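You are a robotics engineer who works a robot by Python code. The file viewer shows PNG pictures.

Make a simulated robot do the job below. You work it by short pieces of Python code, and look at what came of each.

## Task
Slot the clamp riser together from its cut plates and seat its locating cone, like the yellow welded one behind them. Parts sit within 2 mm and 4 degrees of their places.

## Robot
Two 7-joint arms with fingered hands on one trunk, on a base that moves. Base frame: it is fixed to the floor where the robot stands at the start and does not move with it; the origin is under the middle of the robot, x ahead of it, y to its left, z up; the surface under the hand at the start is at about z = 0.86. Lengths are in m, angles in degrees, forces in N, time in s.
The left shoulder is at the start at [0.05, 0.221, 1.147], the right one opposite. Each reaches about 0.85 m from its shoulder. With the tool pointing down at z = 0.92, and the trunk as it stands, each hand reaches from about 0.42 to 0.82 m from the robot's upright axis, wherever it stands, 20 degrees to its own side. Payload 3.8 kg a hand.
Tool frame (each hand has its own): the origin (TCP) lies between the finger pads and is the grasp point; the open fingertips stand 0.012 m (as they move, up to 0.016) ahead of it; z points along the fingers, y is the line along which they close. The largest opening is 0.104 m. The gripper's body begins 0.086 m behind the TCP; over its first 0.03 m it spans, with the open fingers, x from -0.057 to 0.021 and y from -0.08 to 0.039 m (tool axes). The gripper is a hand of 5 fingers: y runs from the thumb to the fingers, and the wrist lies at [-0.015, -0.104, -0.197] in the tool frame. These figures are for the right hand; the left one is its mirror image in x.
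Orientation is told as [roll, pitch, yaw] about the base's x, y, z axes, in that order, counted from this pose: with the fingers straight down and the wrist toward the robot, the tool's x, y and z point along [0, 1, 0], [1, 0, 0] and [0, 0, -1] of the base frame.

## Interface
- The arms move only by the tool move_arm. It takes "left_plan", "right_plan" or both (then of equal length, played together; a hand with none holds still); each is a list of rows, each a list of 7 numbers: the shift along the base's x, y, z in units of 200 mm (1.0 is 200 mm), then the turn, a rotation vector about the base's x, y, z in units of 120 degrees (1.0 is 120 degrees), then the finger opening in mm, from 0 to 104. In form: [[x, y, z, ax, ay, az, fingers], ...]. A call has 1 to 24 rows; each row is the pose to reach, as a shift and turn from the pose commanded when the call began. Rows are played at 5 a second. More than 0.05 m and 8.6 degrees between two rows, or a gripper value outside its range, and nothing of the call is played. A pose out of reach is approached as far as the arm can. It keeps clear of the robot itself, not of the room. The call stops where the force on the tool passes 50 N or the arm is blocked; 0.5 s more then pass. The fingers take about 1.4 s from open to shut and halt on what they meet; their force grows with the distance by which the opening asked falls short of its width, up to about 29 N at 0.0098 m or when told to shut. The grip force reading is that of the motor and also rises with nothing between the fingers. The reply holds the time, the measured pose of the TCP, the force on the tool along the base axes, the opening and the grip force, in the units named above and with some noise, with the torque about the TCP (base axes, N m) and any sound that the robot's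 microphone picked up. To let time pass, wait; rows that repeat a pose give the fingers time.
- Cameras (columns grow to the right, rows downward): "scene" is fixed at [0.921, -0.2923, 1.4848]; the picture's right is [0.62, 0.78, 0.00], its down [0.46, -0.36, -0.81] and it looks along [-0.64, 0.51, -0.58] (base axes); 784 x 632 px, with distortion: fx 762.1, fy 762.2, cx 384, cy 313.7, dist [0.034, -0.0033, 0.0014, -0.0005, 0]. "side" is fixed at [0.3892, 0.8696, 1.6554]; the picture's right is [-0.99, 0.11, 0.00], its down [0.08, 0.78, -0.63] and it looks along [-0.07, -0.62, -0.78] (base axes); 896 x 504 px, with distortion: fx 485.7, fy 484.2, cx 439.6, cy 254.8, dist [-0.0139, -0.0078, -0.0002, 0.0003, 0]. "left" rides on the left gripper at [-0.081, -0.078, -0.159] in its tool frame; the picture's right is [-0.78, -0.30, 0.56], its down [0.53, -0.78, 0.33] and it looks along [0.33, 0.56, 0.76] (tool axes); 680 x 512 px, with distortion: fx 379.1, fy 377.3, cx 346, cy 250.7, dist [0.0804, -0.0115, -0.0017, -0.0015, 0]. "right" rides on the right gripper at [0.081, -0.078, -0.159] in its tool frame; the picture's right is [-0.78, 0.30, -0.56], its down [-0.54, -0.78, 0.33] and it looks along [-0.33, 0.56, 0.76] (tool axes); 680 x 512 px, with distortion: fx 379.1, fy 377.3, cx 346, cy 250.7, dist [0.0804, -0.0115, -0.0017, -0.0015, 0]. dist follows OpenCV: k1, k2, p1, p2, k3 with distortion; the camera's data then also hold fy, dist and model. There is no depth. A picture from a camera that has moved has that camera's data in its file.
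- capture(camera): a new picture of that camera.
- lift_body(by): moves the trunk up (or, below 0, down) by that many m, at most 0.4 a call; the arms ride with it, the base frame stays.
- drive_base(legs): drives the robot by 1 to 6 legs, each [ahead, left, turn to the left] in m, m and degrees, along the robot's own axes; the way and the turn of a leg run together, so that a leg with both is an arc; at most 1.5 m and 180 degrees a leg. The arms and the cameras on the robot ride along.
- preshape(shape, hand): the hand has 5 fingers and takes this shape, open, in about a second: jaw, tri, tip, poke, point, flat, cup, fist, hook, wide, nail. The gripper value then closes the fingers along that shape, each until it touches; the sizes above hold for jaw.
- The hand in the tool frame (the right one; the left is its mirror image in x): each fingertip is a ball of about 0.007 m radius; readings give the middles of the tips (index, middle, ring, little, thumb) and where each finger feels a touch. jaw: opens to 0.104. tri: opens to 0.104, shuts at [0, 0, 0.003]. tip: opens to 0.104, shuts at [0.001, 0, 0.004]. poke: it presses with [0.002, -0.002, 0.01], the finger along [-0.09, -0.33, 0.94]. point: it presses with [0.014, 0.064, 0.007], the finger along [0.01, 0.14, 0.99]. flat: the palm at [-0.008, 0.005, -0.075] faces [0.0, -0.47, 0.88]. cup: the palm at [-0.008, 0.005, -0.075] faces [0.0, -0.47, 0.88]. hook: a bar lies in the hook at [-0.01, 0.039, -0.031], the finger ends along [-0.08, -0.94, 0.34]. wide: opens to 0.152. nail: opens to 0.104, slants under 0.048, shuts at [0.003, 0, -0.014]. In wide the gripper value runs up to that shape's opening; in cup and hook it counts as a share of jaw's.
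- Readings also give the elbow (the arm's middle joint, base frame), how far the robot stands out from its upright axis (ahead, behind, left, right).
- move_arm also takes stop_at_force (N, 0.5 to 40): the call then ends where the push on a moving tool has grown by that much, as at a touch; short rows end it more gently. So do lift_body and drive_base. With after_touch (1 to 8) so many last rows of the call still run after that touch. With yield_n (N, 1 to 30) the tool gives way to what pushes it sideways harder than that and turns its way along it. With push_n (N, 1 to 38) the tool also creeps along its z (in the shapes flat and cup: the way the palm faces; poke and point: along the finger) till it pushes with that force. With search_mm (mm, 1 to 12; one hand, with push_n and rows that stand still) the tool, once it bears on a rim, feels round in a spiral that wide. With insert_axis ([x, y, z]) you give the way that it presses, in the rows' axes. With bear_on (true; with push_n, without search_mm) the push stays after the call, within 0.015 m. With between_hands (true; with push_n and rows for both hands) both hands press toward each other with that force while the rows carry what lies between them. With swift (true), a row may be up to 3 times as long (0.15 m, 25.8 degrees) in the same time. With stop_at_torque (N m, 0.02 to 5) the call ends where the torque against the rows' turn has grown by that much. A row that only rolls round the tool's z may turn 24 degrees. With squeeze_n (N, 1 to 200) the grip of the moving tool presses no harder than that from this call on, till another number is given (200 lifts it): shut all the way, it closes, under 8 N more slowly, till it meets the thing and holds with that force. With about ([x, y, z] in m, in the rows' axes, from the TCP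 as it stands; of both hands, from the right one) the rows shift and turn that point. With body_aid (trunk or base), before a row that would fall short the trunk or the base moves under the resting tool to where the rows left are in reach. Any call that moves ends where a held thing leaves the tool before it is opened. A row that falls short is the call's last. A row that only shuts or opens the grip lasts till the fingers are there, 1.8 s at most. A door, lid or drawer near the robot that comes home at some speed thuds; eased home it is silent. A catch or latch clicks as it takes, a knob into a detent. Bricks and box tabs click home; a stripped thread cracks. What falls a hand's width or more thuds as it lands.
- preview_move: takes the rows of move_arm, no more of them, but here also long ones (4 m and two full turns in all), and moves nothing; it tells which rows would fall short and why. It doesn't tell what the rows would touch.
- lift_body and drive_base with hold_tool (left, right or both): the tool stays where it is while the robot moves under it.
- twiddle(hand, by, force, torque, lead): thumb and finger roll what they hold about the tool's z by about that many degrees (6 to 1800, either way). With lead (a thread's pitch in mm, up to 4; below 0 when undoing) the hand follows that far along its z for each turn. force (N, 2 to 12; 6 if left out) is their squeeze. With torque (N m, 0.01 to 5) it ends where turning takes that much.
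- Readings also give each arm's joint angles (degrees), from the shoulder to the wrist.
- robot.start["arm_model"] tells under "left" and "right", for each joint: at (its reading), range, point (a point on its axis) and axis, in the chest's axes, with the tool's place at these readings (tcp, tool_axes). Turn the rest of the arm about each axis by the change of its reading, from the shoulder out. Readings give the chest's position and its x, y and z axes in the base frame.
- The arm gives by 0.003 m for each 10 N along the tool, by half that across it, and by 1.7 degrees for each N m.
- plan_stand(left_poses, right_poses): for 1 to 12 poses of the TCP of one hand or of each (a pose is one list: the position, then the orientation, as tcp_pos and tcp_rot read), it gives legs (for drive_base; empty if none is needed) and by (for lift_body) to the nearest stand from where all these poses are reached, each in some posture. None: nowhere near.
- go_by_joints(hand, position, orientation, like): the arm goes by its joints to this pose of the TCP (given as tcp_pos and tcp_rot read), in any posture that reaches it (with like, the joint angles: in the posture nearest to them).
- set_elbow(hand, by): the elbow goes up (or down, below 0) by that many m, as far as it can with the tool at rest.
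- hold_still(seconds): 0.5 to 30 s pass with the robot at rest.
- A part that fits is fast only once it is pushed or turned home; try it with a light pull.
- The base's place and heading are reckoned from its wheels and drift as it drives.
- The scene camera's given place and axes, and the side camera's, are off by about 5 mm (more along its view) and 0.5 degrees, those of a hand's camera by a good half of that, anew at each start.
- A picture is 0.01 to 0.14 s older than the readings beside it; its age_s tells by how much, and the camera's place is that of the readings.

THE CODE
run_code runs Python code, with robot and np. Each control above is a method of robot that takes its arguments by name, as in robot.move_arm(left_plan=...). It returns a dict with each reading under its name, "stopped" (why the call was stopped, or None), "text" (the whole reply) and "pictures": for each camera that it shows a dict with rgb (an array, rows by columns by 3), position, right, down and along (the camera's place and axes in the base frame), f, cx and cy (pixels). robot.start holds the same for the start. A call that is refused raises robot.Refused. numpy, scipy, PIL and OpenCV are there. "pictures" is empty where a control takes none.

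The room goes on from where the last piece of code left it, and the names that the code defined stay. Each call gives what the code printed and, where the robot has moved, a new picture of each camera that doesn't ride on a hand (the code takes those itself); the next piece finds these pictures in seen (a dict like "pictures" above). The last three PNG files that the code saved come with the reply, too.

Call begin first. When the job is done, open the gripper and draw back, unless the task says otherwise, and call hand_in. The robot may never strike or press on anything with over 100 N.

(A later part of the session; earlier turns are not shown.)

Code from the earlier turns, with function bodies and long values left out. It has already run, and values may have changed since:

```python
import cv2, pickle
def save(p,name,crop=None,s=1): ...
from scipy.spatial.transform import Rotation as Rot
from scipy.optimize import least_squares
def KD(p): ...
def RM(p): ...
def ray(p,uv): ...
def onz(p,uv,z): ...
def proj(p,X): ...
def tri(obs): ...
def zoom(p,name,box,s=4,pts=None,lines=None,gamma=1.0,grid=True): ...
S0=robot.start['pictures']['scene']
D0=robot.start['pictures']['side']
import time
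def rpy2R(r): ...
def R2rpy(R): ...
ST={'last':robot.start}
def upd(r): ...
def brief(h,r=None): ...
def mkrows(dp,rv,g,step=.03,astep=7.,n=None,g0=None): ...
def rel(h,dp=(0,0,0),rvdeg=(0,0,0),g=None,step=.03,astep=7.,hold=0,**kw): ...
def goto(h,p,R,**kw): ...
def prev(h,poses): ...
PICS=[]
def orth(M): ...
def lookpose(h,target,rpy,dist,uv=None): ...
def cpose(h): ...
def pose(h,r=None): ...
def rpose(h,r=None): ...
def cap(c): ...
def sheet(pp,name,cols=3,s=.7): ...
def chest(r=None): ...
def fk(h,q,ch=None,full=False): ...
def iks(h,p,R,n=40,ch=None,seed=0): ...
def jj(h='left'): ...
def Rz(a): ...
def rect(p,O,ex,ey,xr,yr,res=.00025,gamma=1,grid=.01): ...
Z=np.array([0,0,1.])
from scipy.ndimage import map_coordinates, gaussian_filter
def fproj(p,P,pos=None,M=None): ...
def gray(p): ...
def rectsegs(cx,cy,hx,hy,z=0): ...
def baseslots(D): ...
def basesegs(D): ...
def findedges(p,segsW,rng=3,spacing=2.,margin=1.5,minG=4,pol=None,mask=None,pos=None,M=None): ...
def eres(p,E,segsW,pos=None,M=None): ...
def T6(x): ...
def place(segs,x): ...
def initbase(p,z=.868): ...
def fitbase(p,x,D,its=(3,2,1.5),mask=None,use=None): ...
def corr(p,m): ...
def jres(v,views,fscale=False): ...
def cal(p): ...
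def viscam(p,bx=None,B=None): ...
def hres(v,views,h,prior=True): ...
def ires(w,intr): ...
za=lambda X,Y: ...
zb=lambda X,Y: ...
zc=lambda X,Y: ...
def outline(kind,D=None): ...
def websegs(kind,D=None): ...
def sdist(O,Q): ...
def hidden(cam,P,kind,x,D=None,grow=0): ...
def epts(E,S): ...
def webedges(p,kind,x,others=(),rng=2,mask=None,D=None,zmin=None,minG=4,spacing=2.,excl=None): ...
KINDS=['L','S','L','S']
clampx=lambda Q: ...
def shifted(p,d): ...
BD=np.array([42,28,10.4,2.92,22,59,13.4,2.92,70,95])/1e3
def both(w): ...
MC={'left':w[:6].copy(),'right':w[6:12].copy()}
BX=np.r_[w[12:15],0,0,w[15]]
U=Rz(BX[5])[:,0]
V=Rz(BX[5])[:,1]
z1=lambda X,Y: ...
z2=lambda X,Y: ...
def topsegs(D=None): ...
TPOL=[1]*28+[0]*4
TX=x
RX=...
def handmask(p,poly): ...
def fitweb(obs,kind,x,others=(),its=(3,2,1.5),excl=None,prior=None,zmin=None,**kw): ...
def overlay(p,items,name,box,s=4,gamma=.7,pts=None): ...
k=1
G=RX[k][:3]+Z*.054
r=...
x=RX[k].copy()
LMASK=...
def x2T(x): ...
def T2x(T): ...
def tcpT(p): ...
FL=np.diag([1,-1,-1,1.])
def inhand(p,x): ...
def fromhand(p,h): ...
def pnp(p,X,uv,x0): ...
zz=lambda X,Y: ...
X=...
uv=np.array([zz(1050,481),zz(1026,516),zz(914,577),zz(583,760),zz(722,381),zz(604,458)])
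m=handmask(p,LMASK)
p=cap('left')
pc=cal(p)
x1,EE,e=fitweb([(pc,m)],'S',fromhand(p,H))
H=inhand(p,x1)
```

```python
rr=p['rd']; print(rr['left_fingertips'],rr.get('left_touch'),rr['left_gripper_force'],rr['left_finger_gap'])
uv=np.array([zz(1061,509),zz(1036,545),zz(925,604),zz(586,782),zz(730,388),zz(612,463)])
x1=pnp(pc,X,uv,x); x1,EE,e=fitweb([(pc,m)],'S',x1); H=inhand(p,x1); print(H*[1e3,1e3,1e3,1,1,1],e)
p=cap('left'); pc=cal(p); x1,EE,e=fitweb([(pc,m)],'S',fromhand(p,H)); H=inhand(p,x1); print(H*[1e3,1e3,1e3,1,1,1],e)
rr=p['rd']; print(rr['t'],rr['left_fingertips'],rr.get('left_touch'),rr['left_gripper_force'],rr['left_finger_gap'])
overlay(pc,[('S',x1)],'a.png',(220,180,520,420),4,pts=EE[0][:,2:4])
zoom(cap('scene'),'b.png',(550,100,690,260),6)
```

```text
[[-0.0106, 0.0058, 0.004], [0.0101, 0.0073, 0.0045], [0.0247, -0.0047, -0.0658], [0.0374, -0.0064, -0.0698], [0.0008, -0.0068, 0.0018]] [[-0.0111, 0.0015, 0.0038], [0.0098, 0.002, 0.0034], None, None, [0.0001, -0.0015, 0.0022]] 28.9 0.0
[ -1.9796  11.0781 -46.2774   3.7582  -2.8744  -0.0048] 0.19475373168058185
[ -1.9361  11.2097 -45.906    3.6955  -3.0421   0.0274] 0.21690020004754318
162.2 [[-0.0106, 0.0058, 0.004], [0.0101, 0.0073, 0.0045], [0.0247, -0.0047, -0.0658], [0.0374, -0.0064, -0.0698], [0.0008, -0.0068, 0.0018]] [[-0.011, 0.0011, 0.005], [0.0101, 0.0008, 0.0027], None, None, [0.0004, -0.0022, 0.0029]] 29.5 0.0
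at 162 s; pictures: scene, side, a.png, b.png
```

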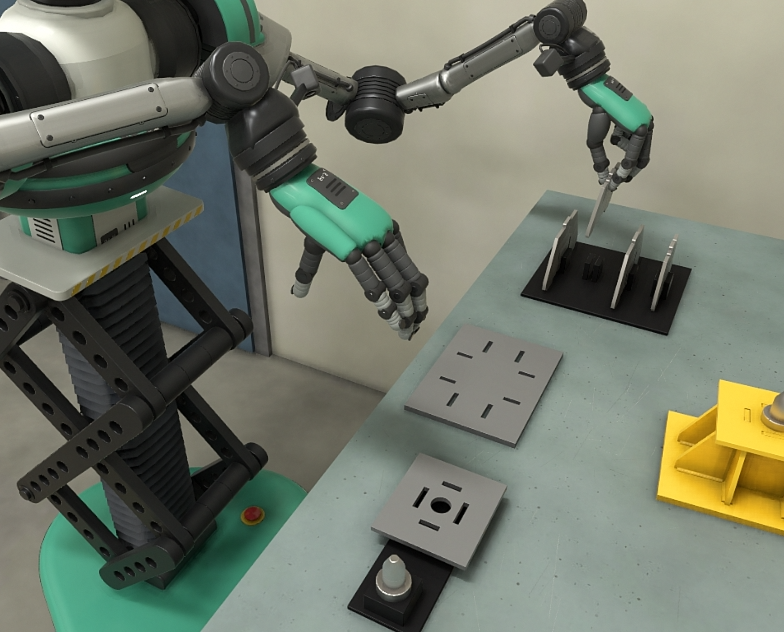

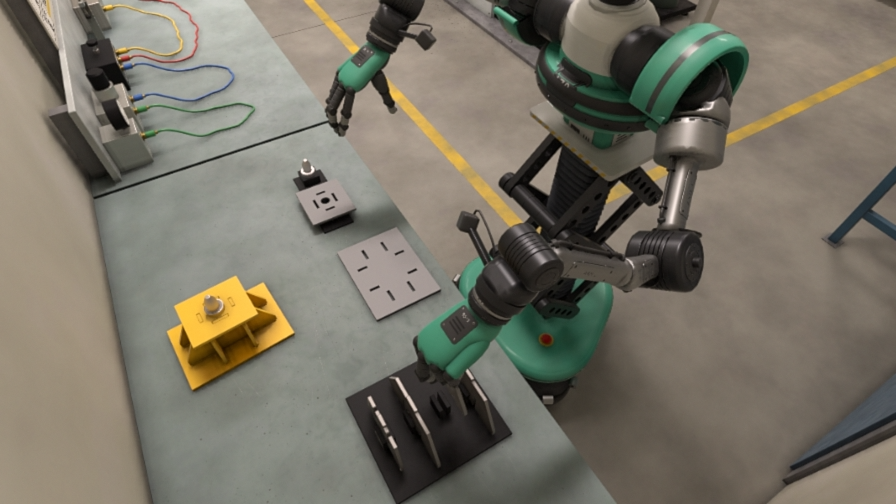

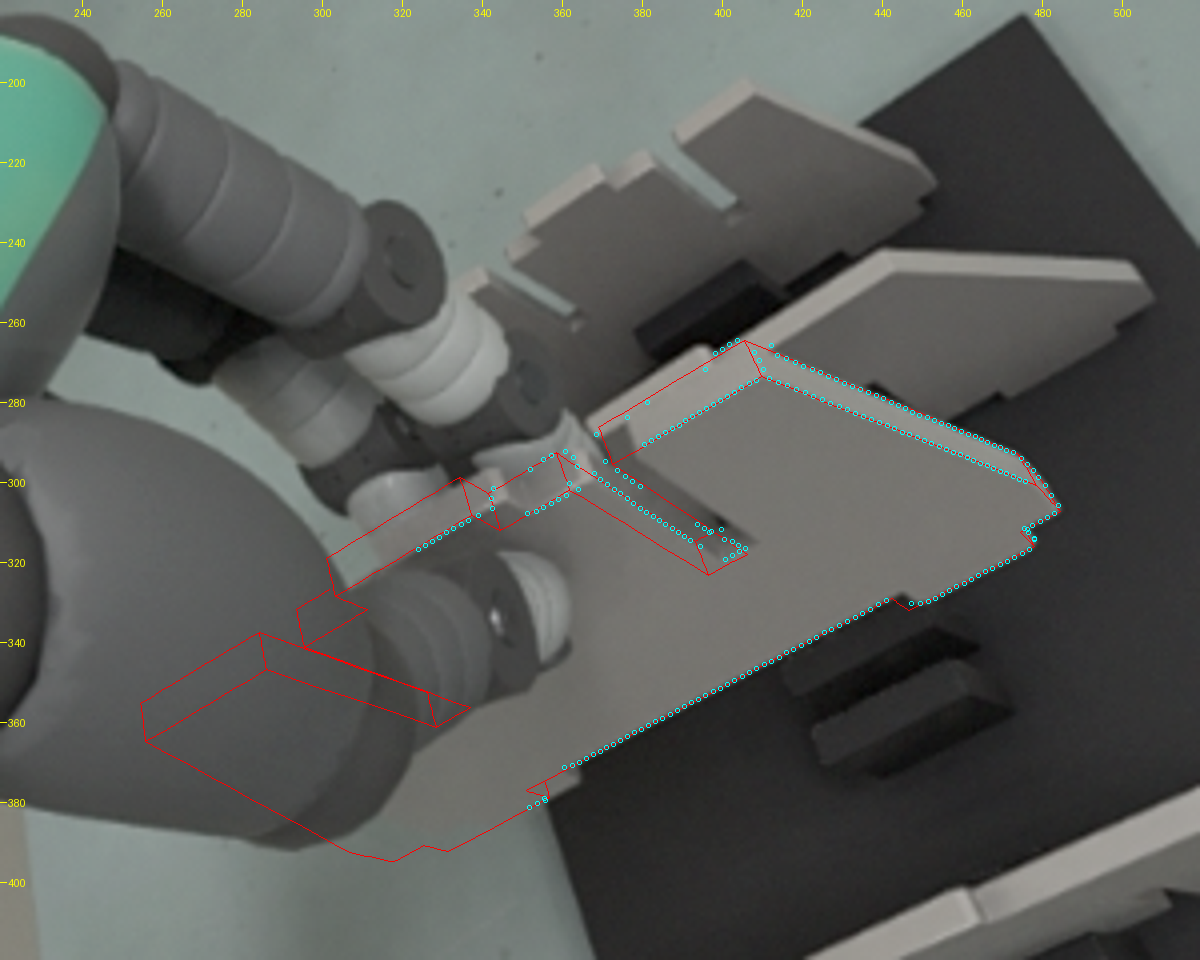

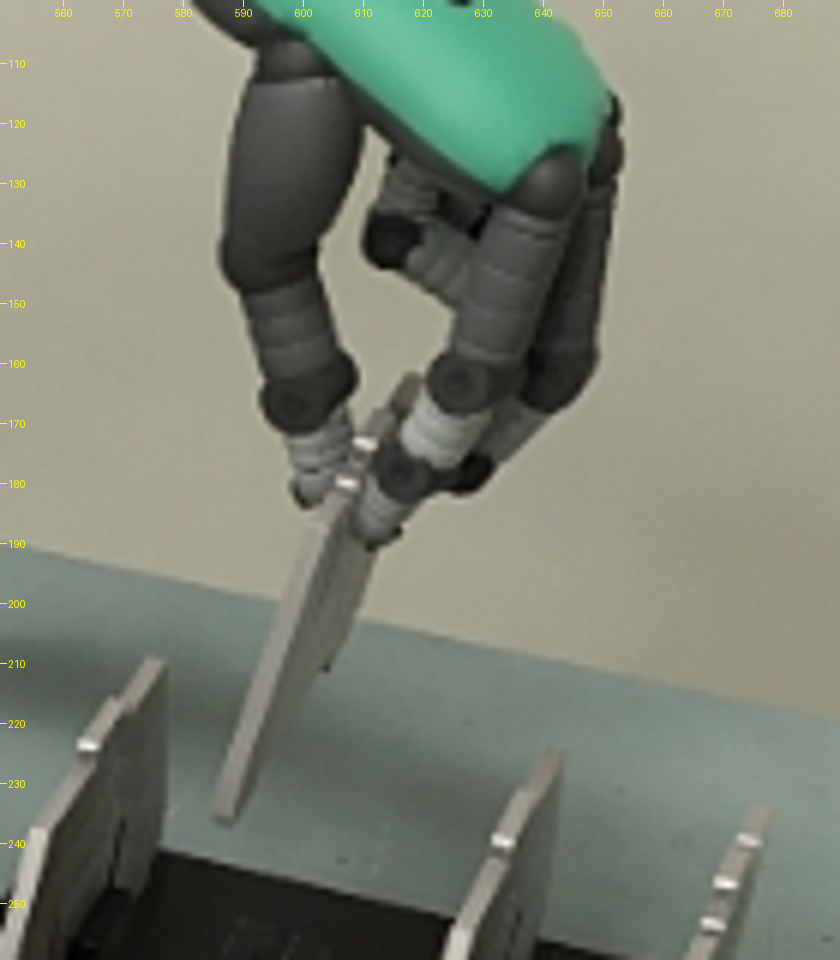

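```python
def applym(p,m):
    gray(p); q=dict(p); pos,M=corr(p,m); q['position']=pos; q['right'],q['down'],q['along']=M; return q
def calfixed(p,init):
    m=least_squares(lambda m:np.r_[(fproj(applym(p,m),init[0])-init[1]).ravel(),m[:3]/.01],np.zeros(6),x_scale=[.001]*3+[.1]*3).x
    SB=place(basesegs(BD)[:32],BX); STp=place(topsegs(),TX); SW=[place(websegs(KINDS[k]),RX[k]) for k in range(4)]
    for rng in(2.5,2,1.5,1.5):
        q=applym(p,m); L=[(findedges(q,SB,rng=rng,pol=1),SB),(findedges(q,STp,rng=rng,pol=TPOL),STp)]+[(webedges(q,KINDS[k],RX[k],[(KINDS[o],RX[o]) for o in range(4) if o!=k],rng=rng,excl=clampx),SW[k]) for k in range(4)]
        s=least_squares(lambda m:np.concatenate([eres(applym(p,m),E,S) for E,S in L if len(E)]),m,loss='soft_l1',f_scale=.25,x_scale=[.001]*3+[.1]*3); m=s.x
    print(m*[1e3,1e3,1e3,1,1,1],np.median(np.abs(s.fun)),[len(E) for E,S in L]); return m
corn=place([[-.07,-.095,0],[.07,-.095,0],[.07,.095,0],[-.07,.095,0]],BX)
MC['scene']=calfixed(S0,(np.r_[corn,[TX[:3]],place([[-.05,.0025,.07]],RX[0])],np.array([(404.5,406),(514.5,443),(562.5,352.5),(463,323),(440.5,505),(556,238)])))
MC['side']=calfixed(D0,(np.r_[corn[:3],[TX[:3]],place([[-.05,0,.07]],RX[0]),place([[.044,0,.07]],RX[3])],np.array([(396.5,227),(338,252),(376,319.5),(325,200.5),(451,348.5),(394.5,447)])))
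def cal(p): return applym(p,MC[p['cam']])
ps_=cal(PICS[-1]); pd_=cal(cap('side'))
overlay(ps_,[('B',BX),('T',TX)]+[(KINDS[i],RX[i]) for i in(0,2,3)],'a.png',(360,160,700,580),2.5)
overlay(pd_,[('B',BX),('T',TX)]+[(KINDS[i],RX[i]) for i in(0,2,3)],'b.png',(280,160,520,490),3)
```

```text
[ 0.8098 -2.3712  2.9166  0.3545  0.1457 -0.4962] 0.21342920402466772 [118, 270, 133, 107, 132, 136]
[ 9.695  -3.2092  1.2856 -0.2611 -0.005   0.0083] 0.13629863781646914 [50, 101, 108, 78, 115, 97]
at 162 s; pictures: a.png, b.png
```

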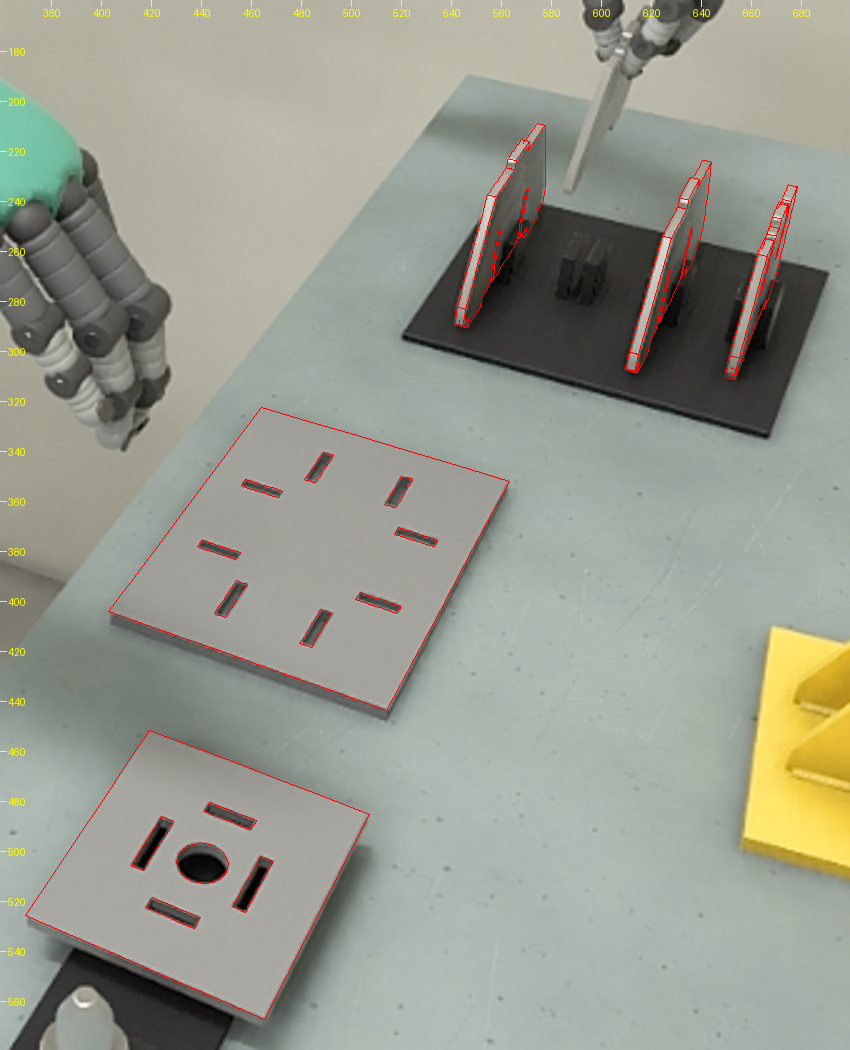

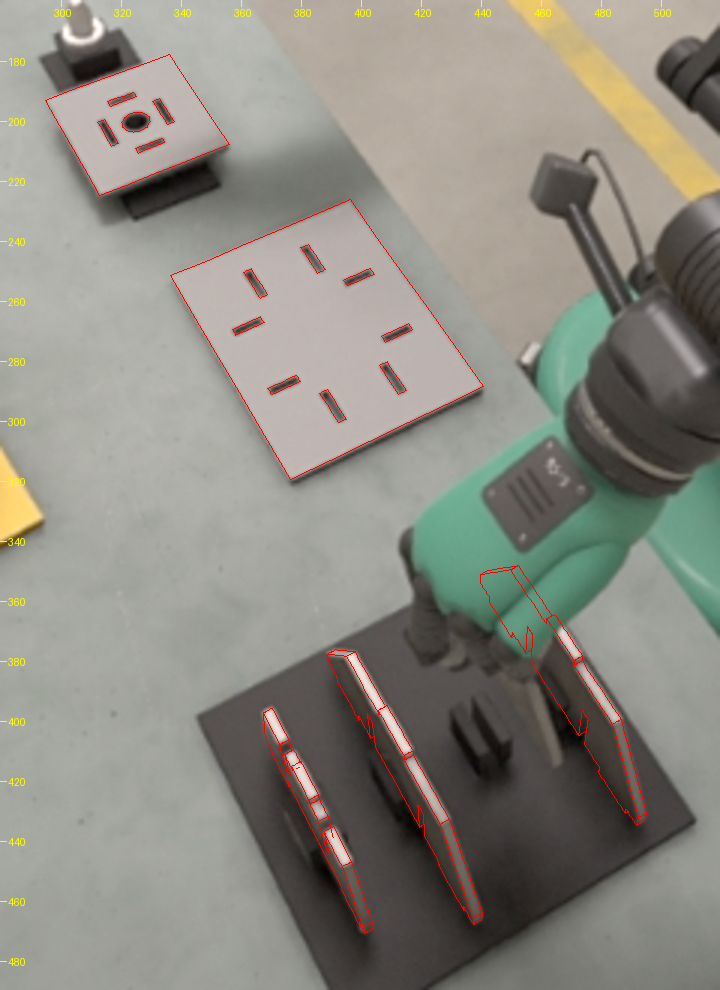

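```python
def grads(p):
    g=gaussian_filter(gray(p),.6); gy,gx=np.gradient(g); return gx,gy
def samples(p,kind,x,mask=None,others=(),step=.002):
    S=websegs(kind); A=[];Tn=[]
    for a,b in S:
        L=np.linalg.norm(b-a); n=max(1,int(L/step)); fr=(np.arange(n)+.5)/n; A.append(a+fr[:,None]*(b-a)); Tn.append(np.tile((b-a)/L,(n,1)))
    A=np.concatenate(A);Tn=np.concatenate(Tn); P=place(A,x); ok=~hidden(p['position'],P,kind,x)
    for k2,x2 in others: ok&=~hidden(p['position'],P,k2,x2,grow=.002)
    return A[ok],Tn[ok]
def score(p,G,A,Tn,x,mask,capv=5):
    q=fproj(p,place(A,x)); t=fproj(p,place(A+Tn*1e-4,x))-q; t/=np.linalg.norm(t,axis=1)[:,None]+1e-12
    gx=map_coordinates(G[0],[q[:,1],q[:,0]],order=1); gy=map_coordinates(G[1],[q[:,1],q[:,0]],order=1)
    s=np.clip(np.abs(-t[:,1]*gx+t[:,0]*gy)-np.abs(t[:,0]*gx+t[:,1]*gy),0,capv)
    if mask is not None:
        s[mask[np.clip(q[:,1].astype(int),0,mask.shape[0]-1),np.clip(q[:,0].astype(int),0,mask.shape[1]-1)]]=0
    return s.sum()
def perturb(x,d,piv):
    T=x2T(x); P=np.eye(4); P[:3,3]=piv; return T2x(T@P@x2T(d)@np.linalg.inv(P))
def search(obs,kind,x,sig,piv=(0,0,.052),others=(),N=1500,seed=0,top=6):
    rs=np.random.RandomState(seed); pre=[(p,grads(p),*samples(p,kind,x,m,others),m) for p,m in obs]
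    f=lambda d:sum(score(p,G,A,Tn,perturb(x,d,piv),m) for p,G,A,Tn,m in pre)
    sig=np.array(sig,float); D=rs.randn(N,6)*sig; D[0]=0; sc=np.array([f(d) for d in D]); best=[]
    for i in np.argsort(-sc)[:top]:
        d,s0=D[i],sc[i]
        for it in range(250):
            d2=d+rs.randn(6)*sig*(.3 if it<80 else .1)*(rs.rand(6)<.6); s2=f(d2)
            if s2>s0: d,s0=d2,s2
        best.append((s0,d))
    best.sort(key=lambda b:-b[0]); return perturb(x,best[0][1],piv),[round(b[0]) for b in best]
def tipmask(pc_,ph,rad=.012):
    "mask of the fingers of the hand of picture ph, in another camera"
    t,R=ph['tcp']; m=np.zeros(pc_['rgb'].shape[:2],np.uint8); sx=1 if ph['cam']=='left' else -1
    tips=ph['tips']; chains=[[tips[0],tips[0]+[0,.014,-.02],[-.012*sx,.032,-.05],[-.012*sx,.03,-.09]],[tips[1],tips[1]+[0,.014,-.02],[.008*sx,.032,-.05],[.01*sx,.03,-.09]],[tips[4],tips[4]+[0,-.008,-.025],[0,-.03,-.06],[0,-.035,-.1]],[[.025*sx,.02,-.045],[.04*sx,.02,-.055],[.02*sx,0,-.1]]]
    for c in chains:
        c=np.array(c,float)
        for i in range(len(c)-1):
            for f in np.linspace(0,1,6):
                P=t+R@(c[i]+f*(c[i+1]-c[i])); q=fproj(pc_,P)[0]; dz=(P-pc_['position'])@RM(pc_)[2]
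                if dz>.02: cv2.circle(m,(int(q[0]),int(q[1])),int((rad+.003*(i+f))*pc_['f']/dz),1,-1)
    return m>0
t0=time.time()
x0=fromhand(p,[0,.006,-.058,7,0,0]); obs=[(pc,m),(ps_,tipmask(ps_,p))]
x1,sc=search(obs,'S',x0,[.002,.001,.003,3,2,2]); print(sc,inhand(p,x1)*[1e3,1e3,1e3,1,1,1],time.time()-t0)
x1,EE,e=fitweb(obs,'S',x1,its=(1.5,1.5)); H=inhand(p,x1); print(H*[1e3,1e3,1e3,1,1,1],e)
overlay(pc,[('S',x1)],'a.png',(220,180,520,420),4,pts=EE[0][:,2:4]); overlay(ps_,[('S',x1)],'b.png',(560,140,660,250),7,pts=EE[1][:,2:4])
```

```text
[1752, 1748, 1718, 1700, 1697, 1692] [ -0.3613   5.8609 -60.6193   5.039   -2.0638  -0.1928] 5.379495859146118
[ -0.0328   5.8892 -62.2583   6.1726  -1.5804  -0.4443] 0.12218159702484613
at 162 s; pictures: a.png, b.png
```

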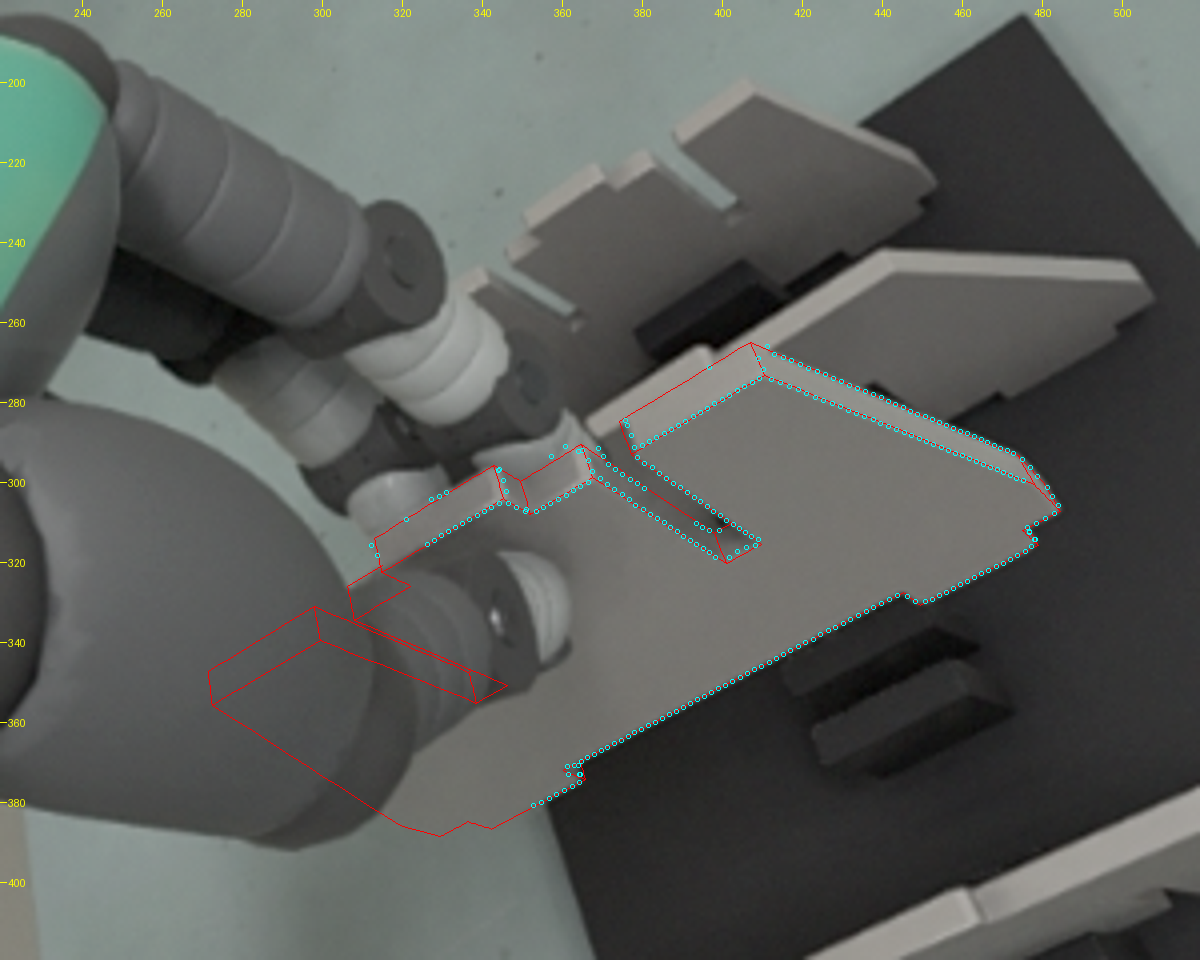

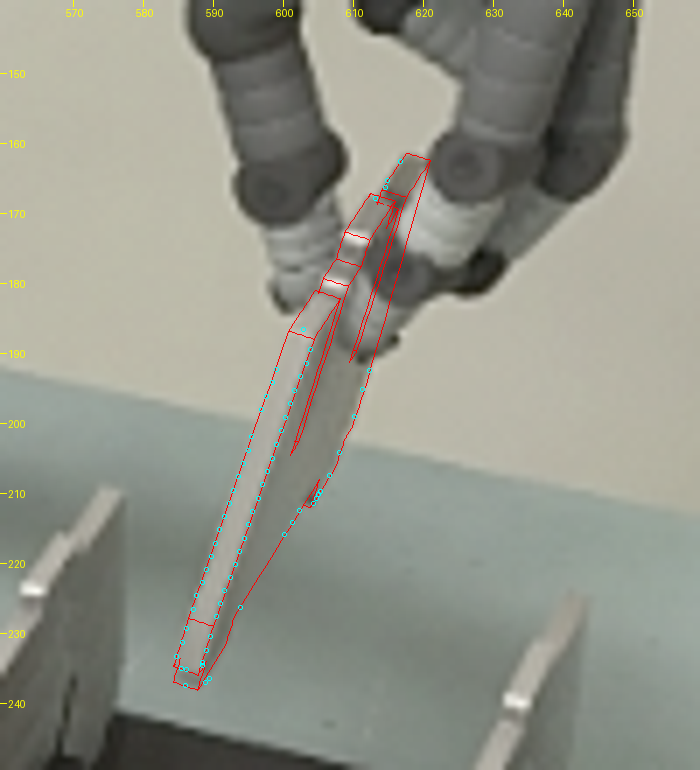

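```python
def handfor(xw,H):
    T=x2T(xw)@np.linalg.inv(x2T(H))@FL; return T[:3,3],T[:3,:3]
def webtarget(name,h=0):
    off,yaw={'S-':(-BD[1]*V,0),'S+':(BD[1]*V,0),'L-':(-BD[4]*U,90),'L+':(BD[4]*U,90)}[name]
    return np.r_[BX[:3]+off+Z*h,0,0,BX[5]+yaw]
r=goto('right',[.47,-.06,1.10],[0,0,24]); jj('right')
r=rel('left',[0,0,.015]); 
r=goto('left',[.41,.40,1.03],[0,0,5],step=.025,astep=5); brief('left')
if not r['stopped']:
    r=goto('left',*handfor(webtarget('S-',.03),H),step=.02,astep=6); brief('left'); jj()
p=cap('left'); pc=cal(p); ps_=cal(cap('scene')); print(p['tips'],p['rd'].get('left_touch'))
overlay(pc,[('S',fromhand(p,H)),('B',BX)],'a.png',(220,150,560,450),3.5); overlay(ps_,[('S',fromhand(p,H))],'b.png',(400,250,580,450),5)
```

```text
[115.6, 76.5, -93.4, 124.3, -104.8, 76.3, -129.9] [0.259, -0.4145, 1.2302] [-0.0638, -0.014, 1.2] None
left t 166.8 pos [0.4148, 0.3965, 1.0282] rot [-0.5, -0.1, 5.2] F [-0.2, 0.8, -2.9] T [0.0, -0.05, -0.04] gap 0.0 gf 28.6 stop None
left t 170.4 pos [0.4361, 0.2492, 0.9619] rot [-1.5, -6.1, -65.3] F [-0.4, 0.8, -2.3] T [0.02, 0.02, 0.01] gap 0.0 gf 28.9 stop None
[60.0, 12.1, -30.4, 66.5, 73.2, -91.7, -57.7] [0.0861, 0.3491, 1.0506] [-0.0644, -0.0162, 1.1986] None
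[[-0.0089  0.0066  0.0037]
 [ 0.0071  0.0055  0.0032]
 [ 0.0247 -0.0047 -0.0658]
 [ 0.0374 -0.0064 -0.0698]
 [-0.0008 -0.0083  0.0015]] [[-0.0094, 0.0016, 0.0033], [0.0079, 0.0009, 0.0026], None, None, [-0.0016, -0.0032, 0.0027]]
at 171 s; pictures: scene, side, a.png, b.png
```

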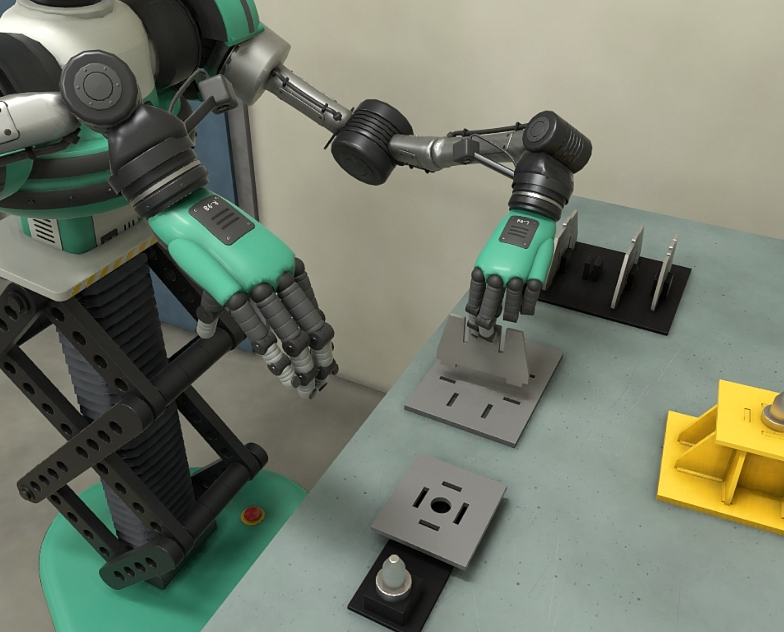

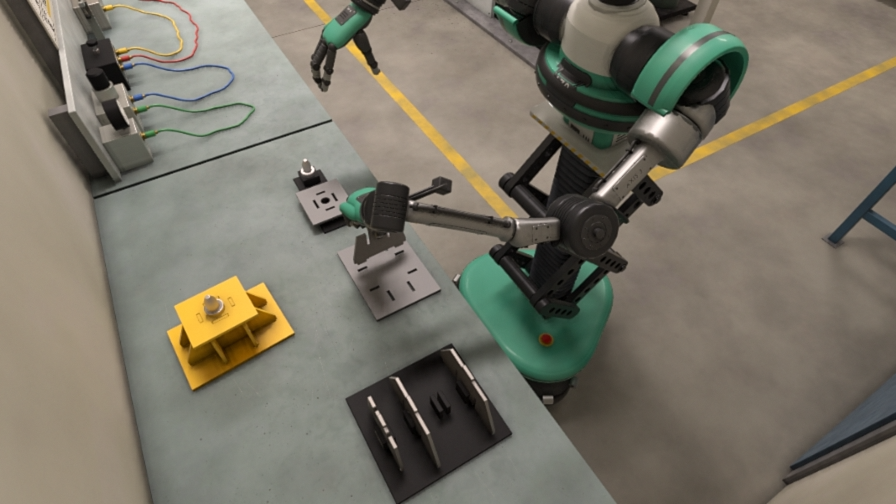

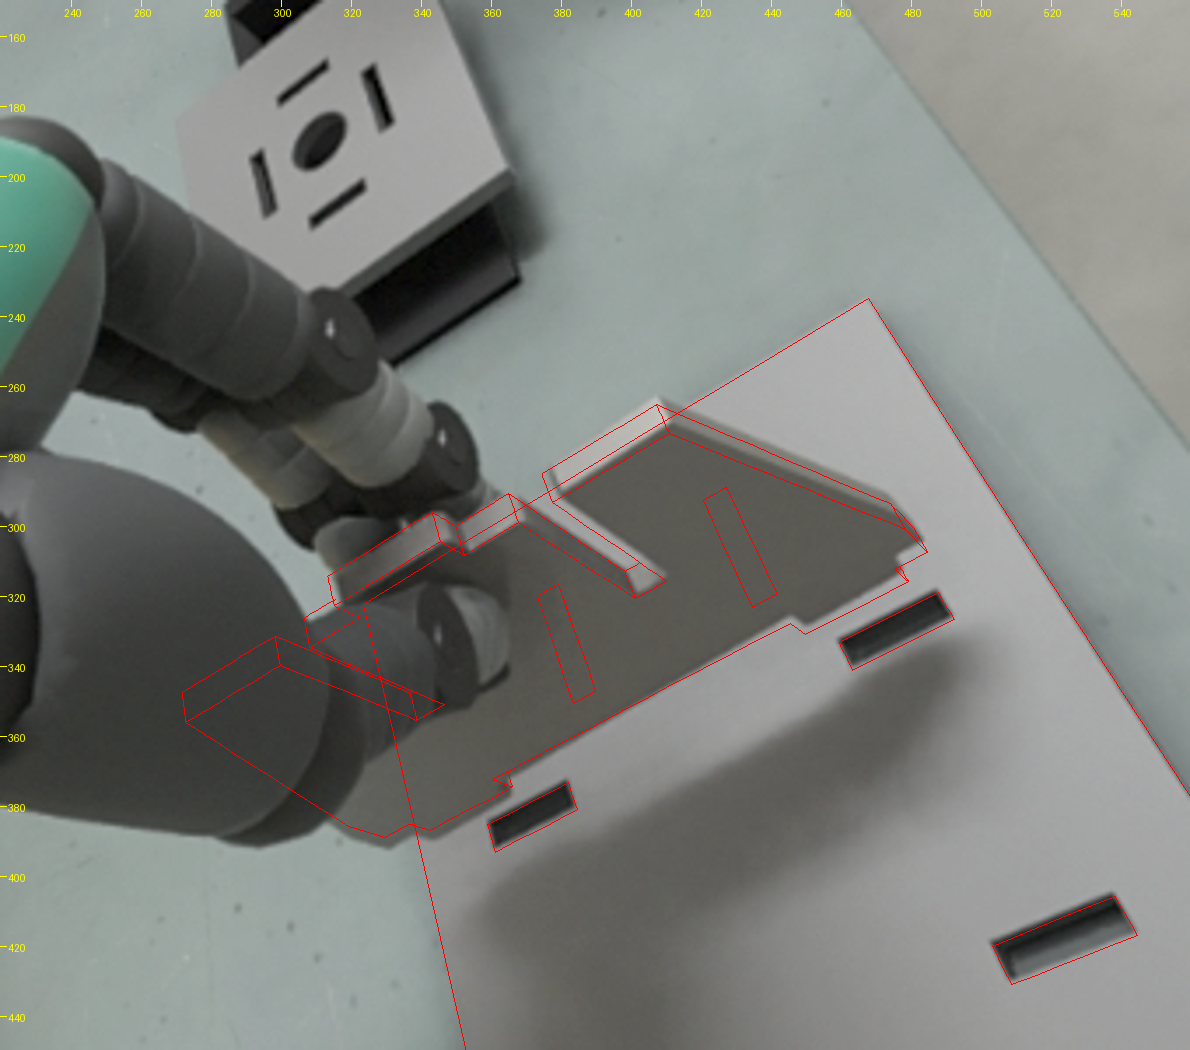

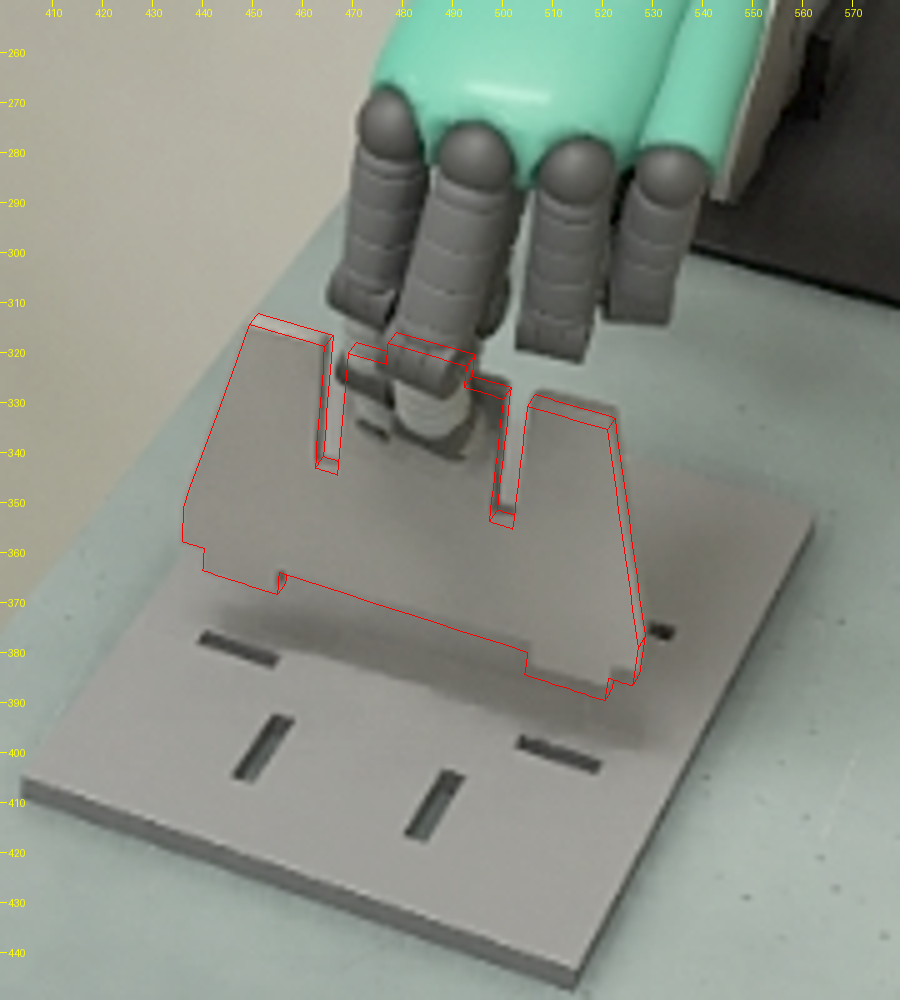

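```python
PLACED=[]
def lockbase(pc_,mask,occl,sig=(.002,.15),its=(3,2,1.5)):
    S=place(basesegs(BD),BX); m=np.zeros(6); pol=[1]*32+[0]*4
    for rng in its:
        q=applym(pc_,m); E=findedges(q,S,rng=rng,pol=pol,mask=mask,minG=6); P=epts(E,S); ok=np.ones(len(E),bool)
        for k2,x2 in occl: ok&=~hidden(q['position'],P,k2,x2,grow=.003)
        for k2,x2 in PLACED:
            t,R=T6(x2); ok&=np.abs((P-t)@R[:,1])>.006
        E=E[ok]
        s=least_squares(lambda m:np.r_[eres(applym(pc_,m),E,S),m[:3]/sig[0]*.5,m[3:]/sig[1]*.5],m,loss='soft_l1',f_scale=.25,x_scale=[.001]*3+[.1]*3); m=s.x
    q=applym(pc_,m); q['lock']=(m,len(E),np.median(np.abs(s.fun))); q['bE']=E; return q
def err(x,name):
    T=np.linalg.inv(x2T(webtarget(name)))@x2T(x); return T2x(T)
def measure(name,H,cams=('scene','side'),srch=False,show=True,zmin=None,fresh=None):
    kind=name[0]
    p=fresh[0] if fresh else cap('left'); x=fromhand(p,H); occl=[(kind,x)]+PLACED
    m=handmask(p,LMASK); q=lockbase(cal(p),m,occl); obs=[(q,m)]
    for i,c in enumerate(cams):
        pp=cal(fresh[i+1] if fresh else cap(c)); mm=tipmask(pp,p,.010)
        if c=='right': mm|=handmask(pp,RMASK)
        obs.append((lockbase(pp,mm,occl,sig=(.002,.15) if c=='right' else (.0005,.03),its=(3,2,1.5) if c=='right' else (1.5,)),mm))
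    # carry the first guess along with the lock of the hand camera
    A=RM(q).T@RM(cal(p)); T=np.eye(4); T[:3,:3]=A; T[:3,3]=q['position']-A@cal(p)['position']; x=T2x(T@x2T(x))
    if srch: x,sc=search(obs[:2],kind,x,[.001,.001,.002,2,2,1.5],others=PLACED,N=600,top=3)
    x,EE,e=fitweb(obs,kind,x,others=PLACED,its=(2,1.5,1.5),zmin=BX[2]+.0005)
    Hn=inhand(p,T2x(np.linalg.inv(T)@x2T(x))); er=err(x,name)
    print('err(along,across,up | tilt,pitch,yaw)',np.round(er*[1e3,1e3,1e3,1,1,1],2),'H',np.round(Hn*[1e3,1e3,1e3,1,1,1],1),'res',round(e,2),[len(E) for E in EE],'lock',[(o[0]['lock'][1],round(o[0]['lock'][2],2)) for o in obs])
    if show:
        ims=[]
        for (q,mm),E in zip(obs,EE):
            c=fproj(q,place([[0,0,.03]],x))[0]; hw=int(.1*q['f']/np.linalg.norm(q['position']-x[:3]))
            ims.append(overlay(q,[(kind,x)],None,(int(c[0])-hw,int(c[1])-hw,int(c[0])+hw,int(c[1])+hw),300/hw,pts=np.r_[E[:,2:4],q['bE'][:,2:4]]).resize((600,600)))
        sheet(ims,'m.png',cols=len(ims),s=1)
    ST['obs']=obs
    return x,Hn,er
RMASK=[(679-u,v) for u,v in [(0,170),(240,175),(340,205),(345,245),(290,275),(240,285),(320,345),(410,420),(410,470),(320,460),(200,400),(130,511),(0,511)]]
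xw,H,er=measure('S-',H,srch=True)
```

```text
err(along,across,up | tilt,pitch,yaw) [-0.09  1.2  31.15 -0.05 -0.41  2.4 ] H [ -0.4   6.2 -62.    5.9  -2.3   2.1] res 0.19 [315, 100, 35] lock [(428, np.float64(0.07)), (174, np.float64(0.07)), (160, np.float64(0.08))]
at 171 s; pictures: scene, side, m.png
```

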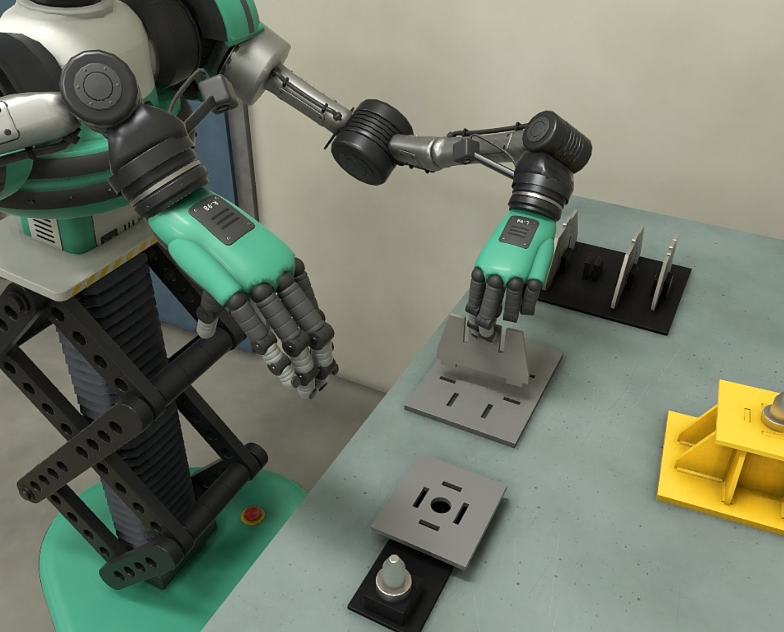

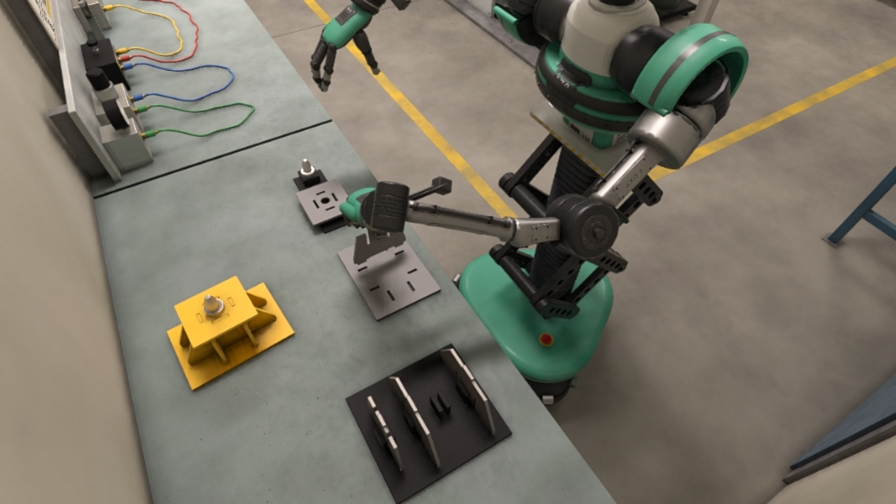

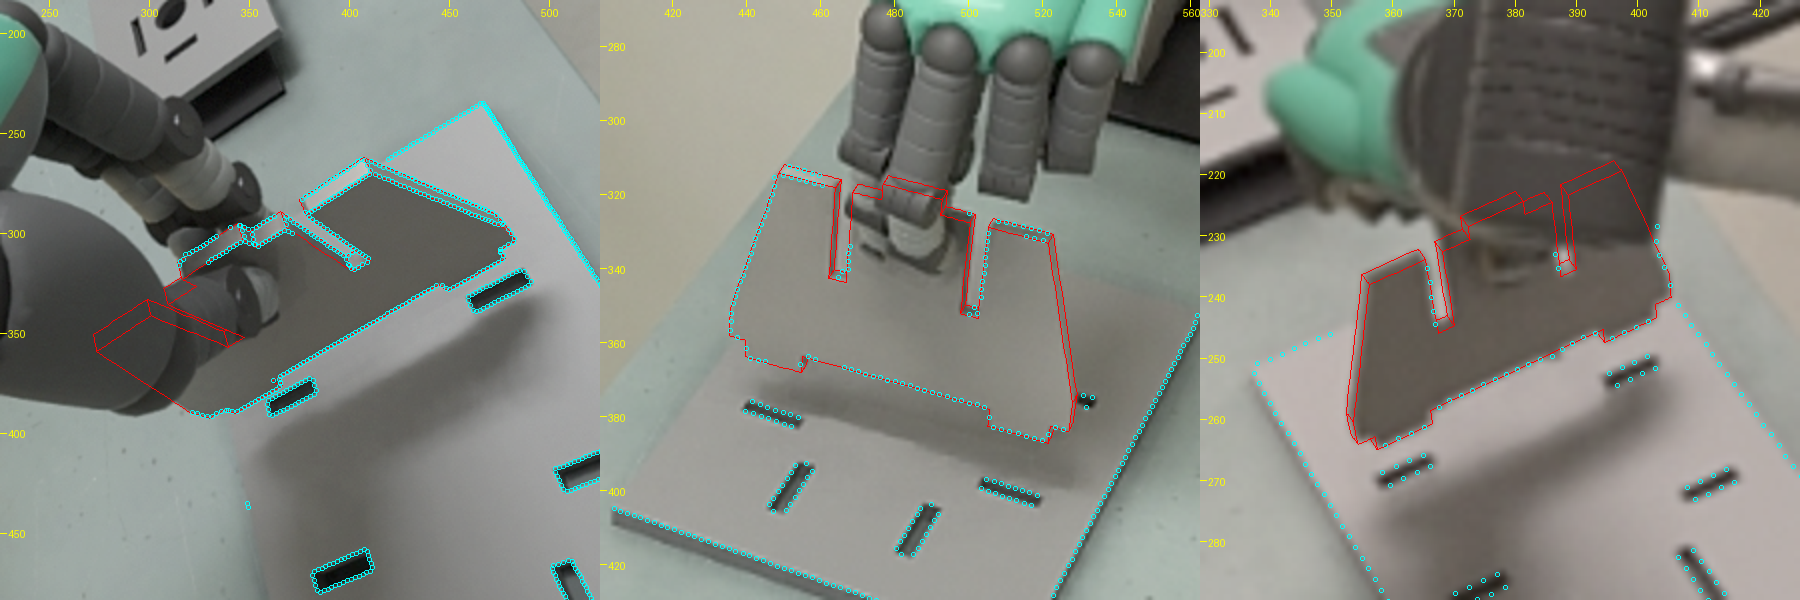

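```python
def correct(h,xcur,xdes,**kw):
    D=x2T(xdes)@np.linalg.inv(x2T(xcur)); t,R=pose(h)
    return rel(h,D[:3,:3]@t+D[:3,3]-t,Rot.from_matrix(D[:3,:3]).as_rotvec(degrees=True),**kw)
r=correct('left',xw,webtarget('S-',.0105),step=.008,stop_at_force=4); brief('left')
xw,H,er=measure('S-',H,srch=True)
```

```text
left t 172.8 pos [0.437, 0.2481, 0.9414] rot [-1.8, -5.8, -67.7] F [-0.3, -0.1, -2.5] T [0.01, -0.01, -0.03] gap 0.0 gf 28.5 stop None
err(along,across,up | tilt,pitch,yaw) [ 0.9   1.11 10.9   0.26 -0.12  0.03] H [ -0.4   6.2 -61.9   5.9  -2.3   2. ] res 0.24 [299, 111, 35] lock [(414, np.float64(0.07)), (164, np.float64(0.08)), (145, np.float64(0.09))]
at 173 s; pictures: scene, side, m.png
```

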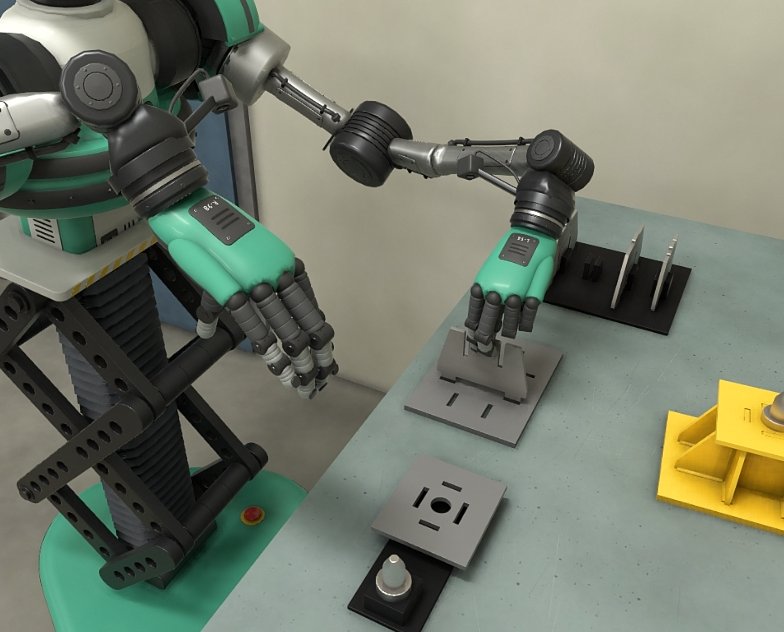

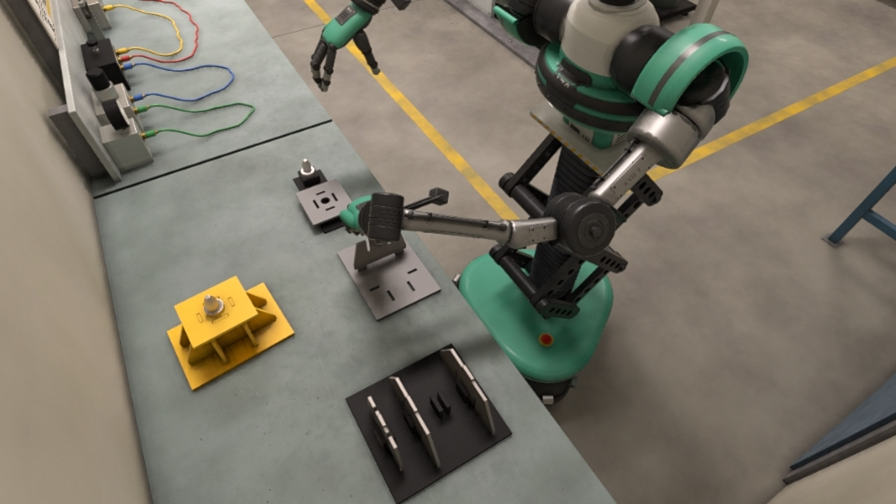

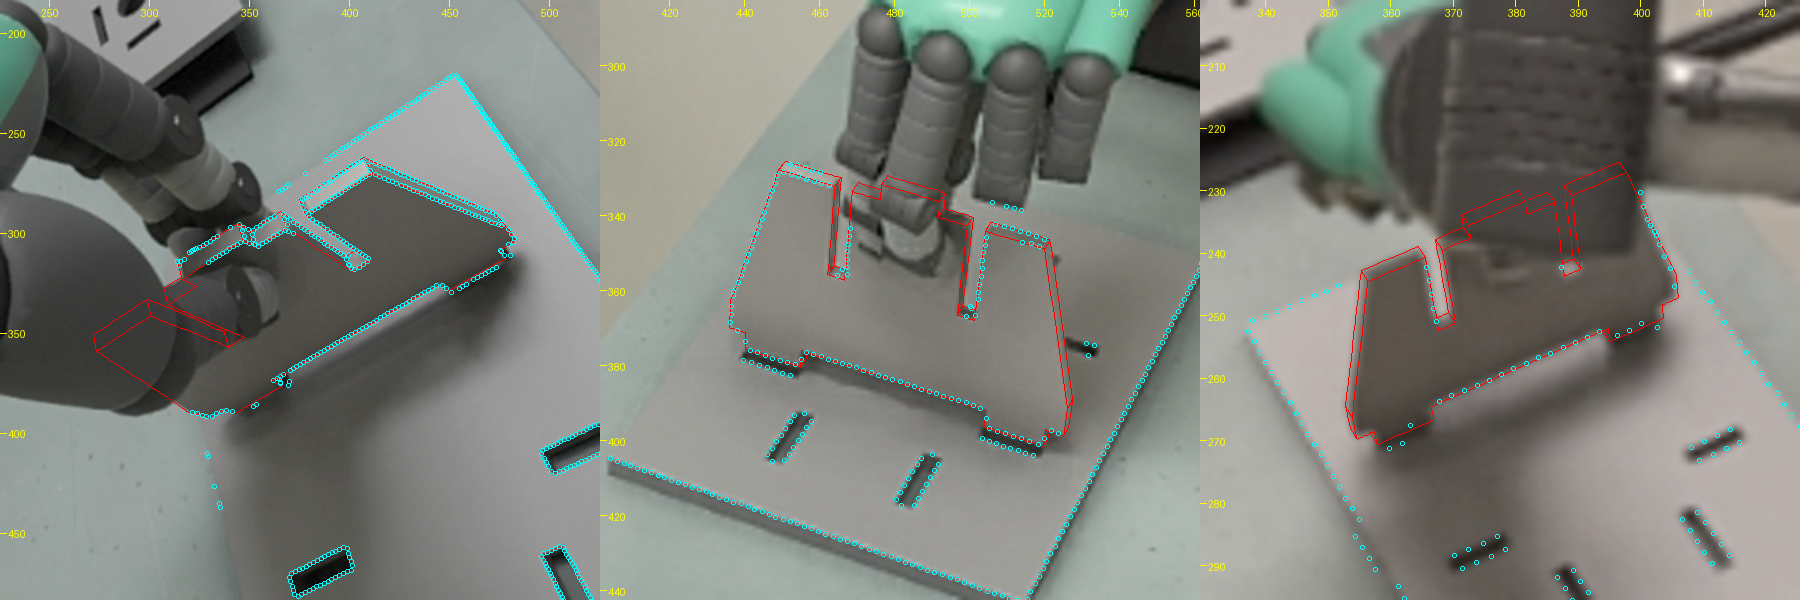

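```python
def trim(name,h,tol=.35,n=4,**kw):
    global xw,H,er
    for i in range(n):
        r=correct('left',xw,webtarget(name,h),step=.004,stop_at_force=3)
        xw,H,er=measure(name,H,**kw); print('   F',ST['last'].get('left_mean force'),r['stopped'])
        if r['stopped'] or (max(abs(er[0]),abs(er[1]))<tol/1e3 and abs(er[5])<.3): break
trim('S-',.0088)
```

```text
err(along,across,up | tilt,pitch,yaw) [-0.17  0.18  8.35  0.04  0.38  0.16] H [ -0.3   6.2 -62.1   5.8  -2.3   2.1] res 0.26 [301, 109, 34] lock [(415, np.float64(0.08)), (165, np.float64(0.06)), (144, np.float64(0.08))]
   F [-0.2, 0.22, -2.89] None
at 174 s; pictures: scene, side, m.png
```

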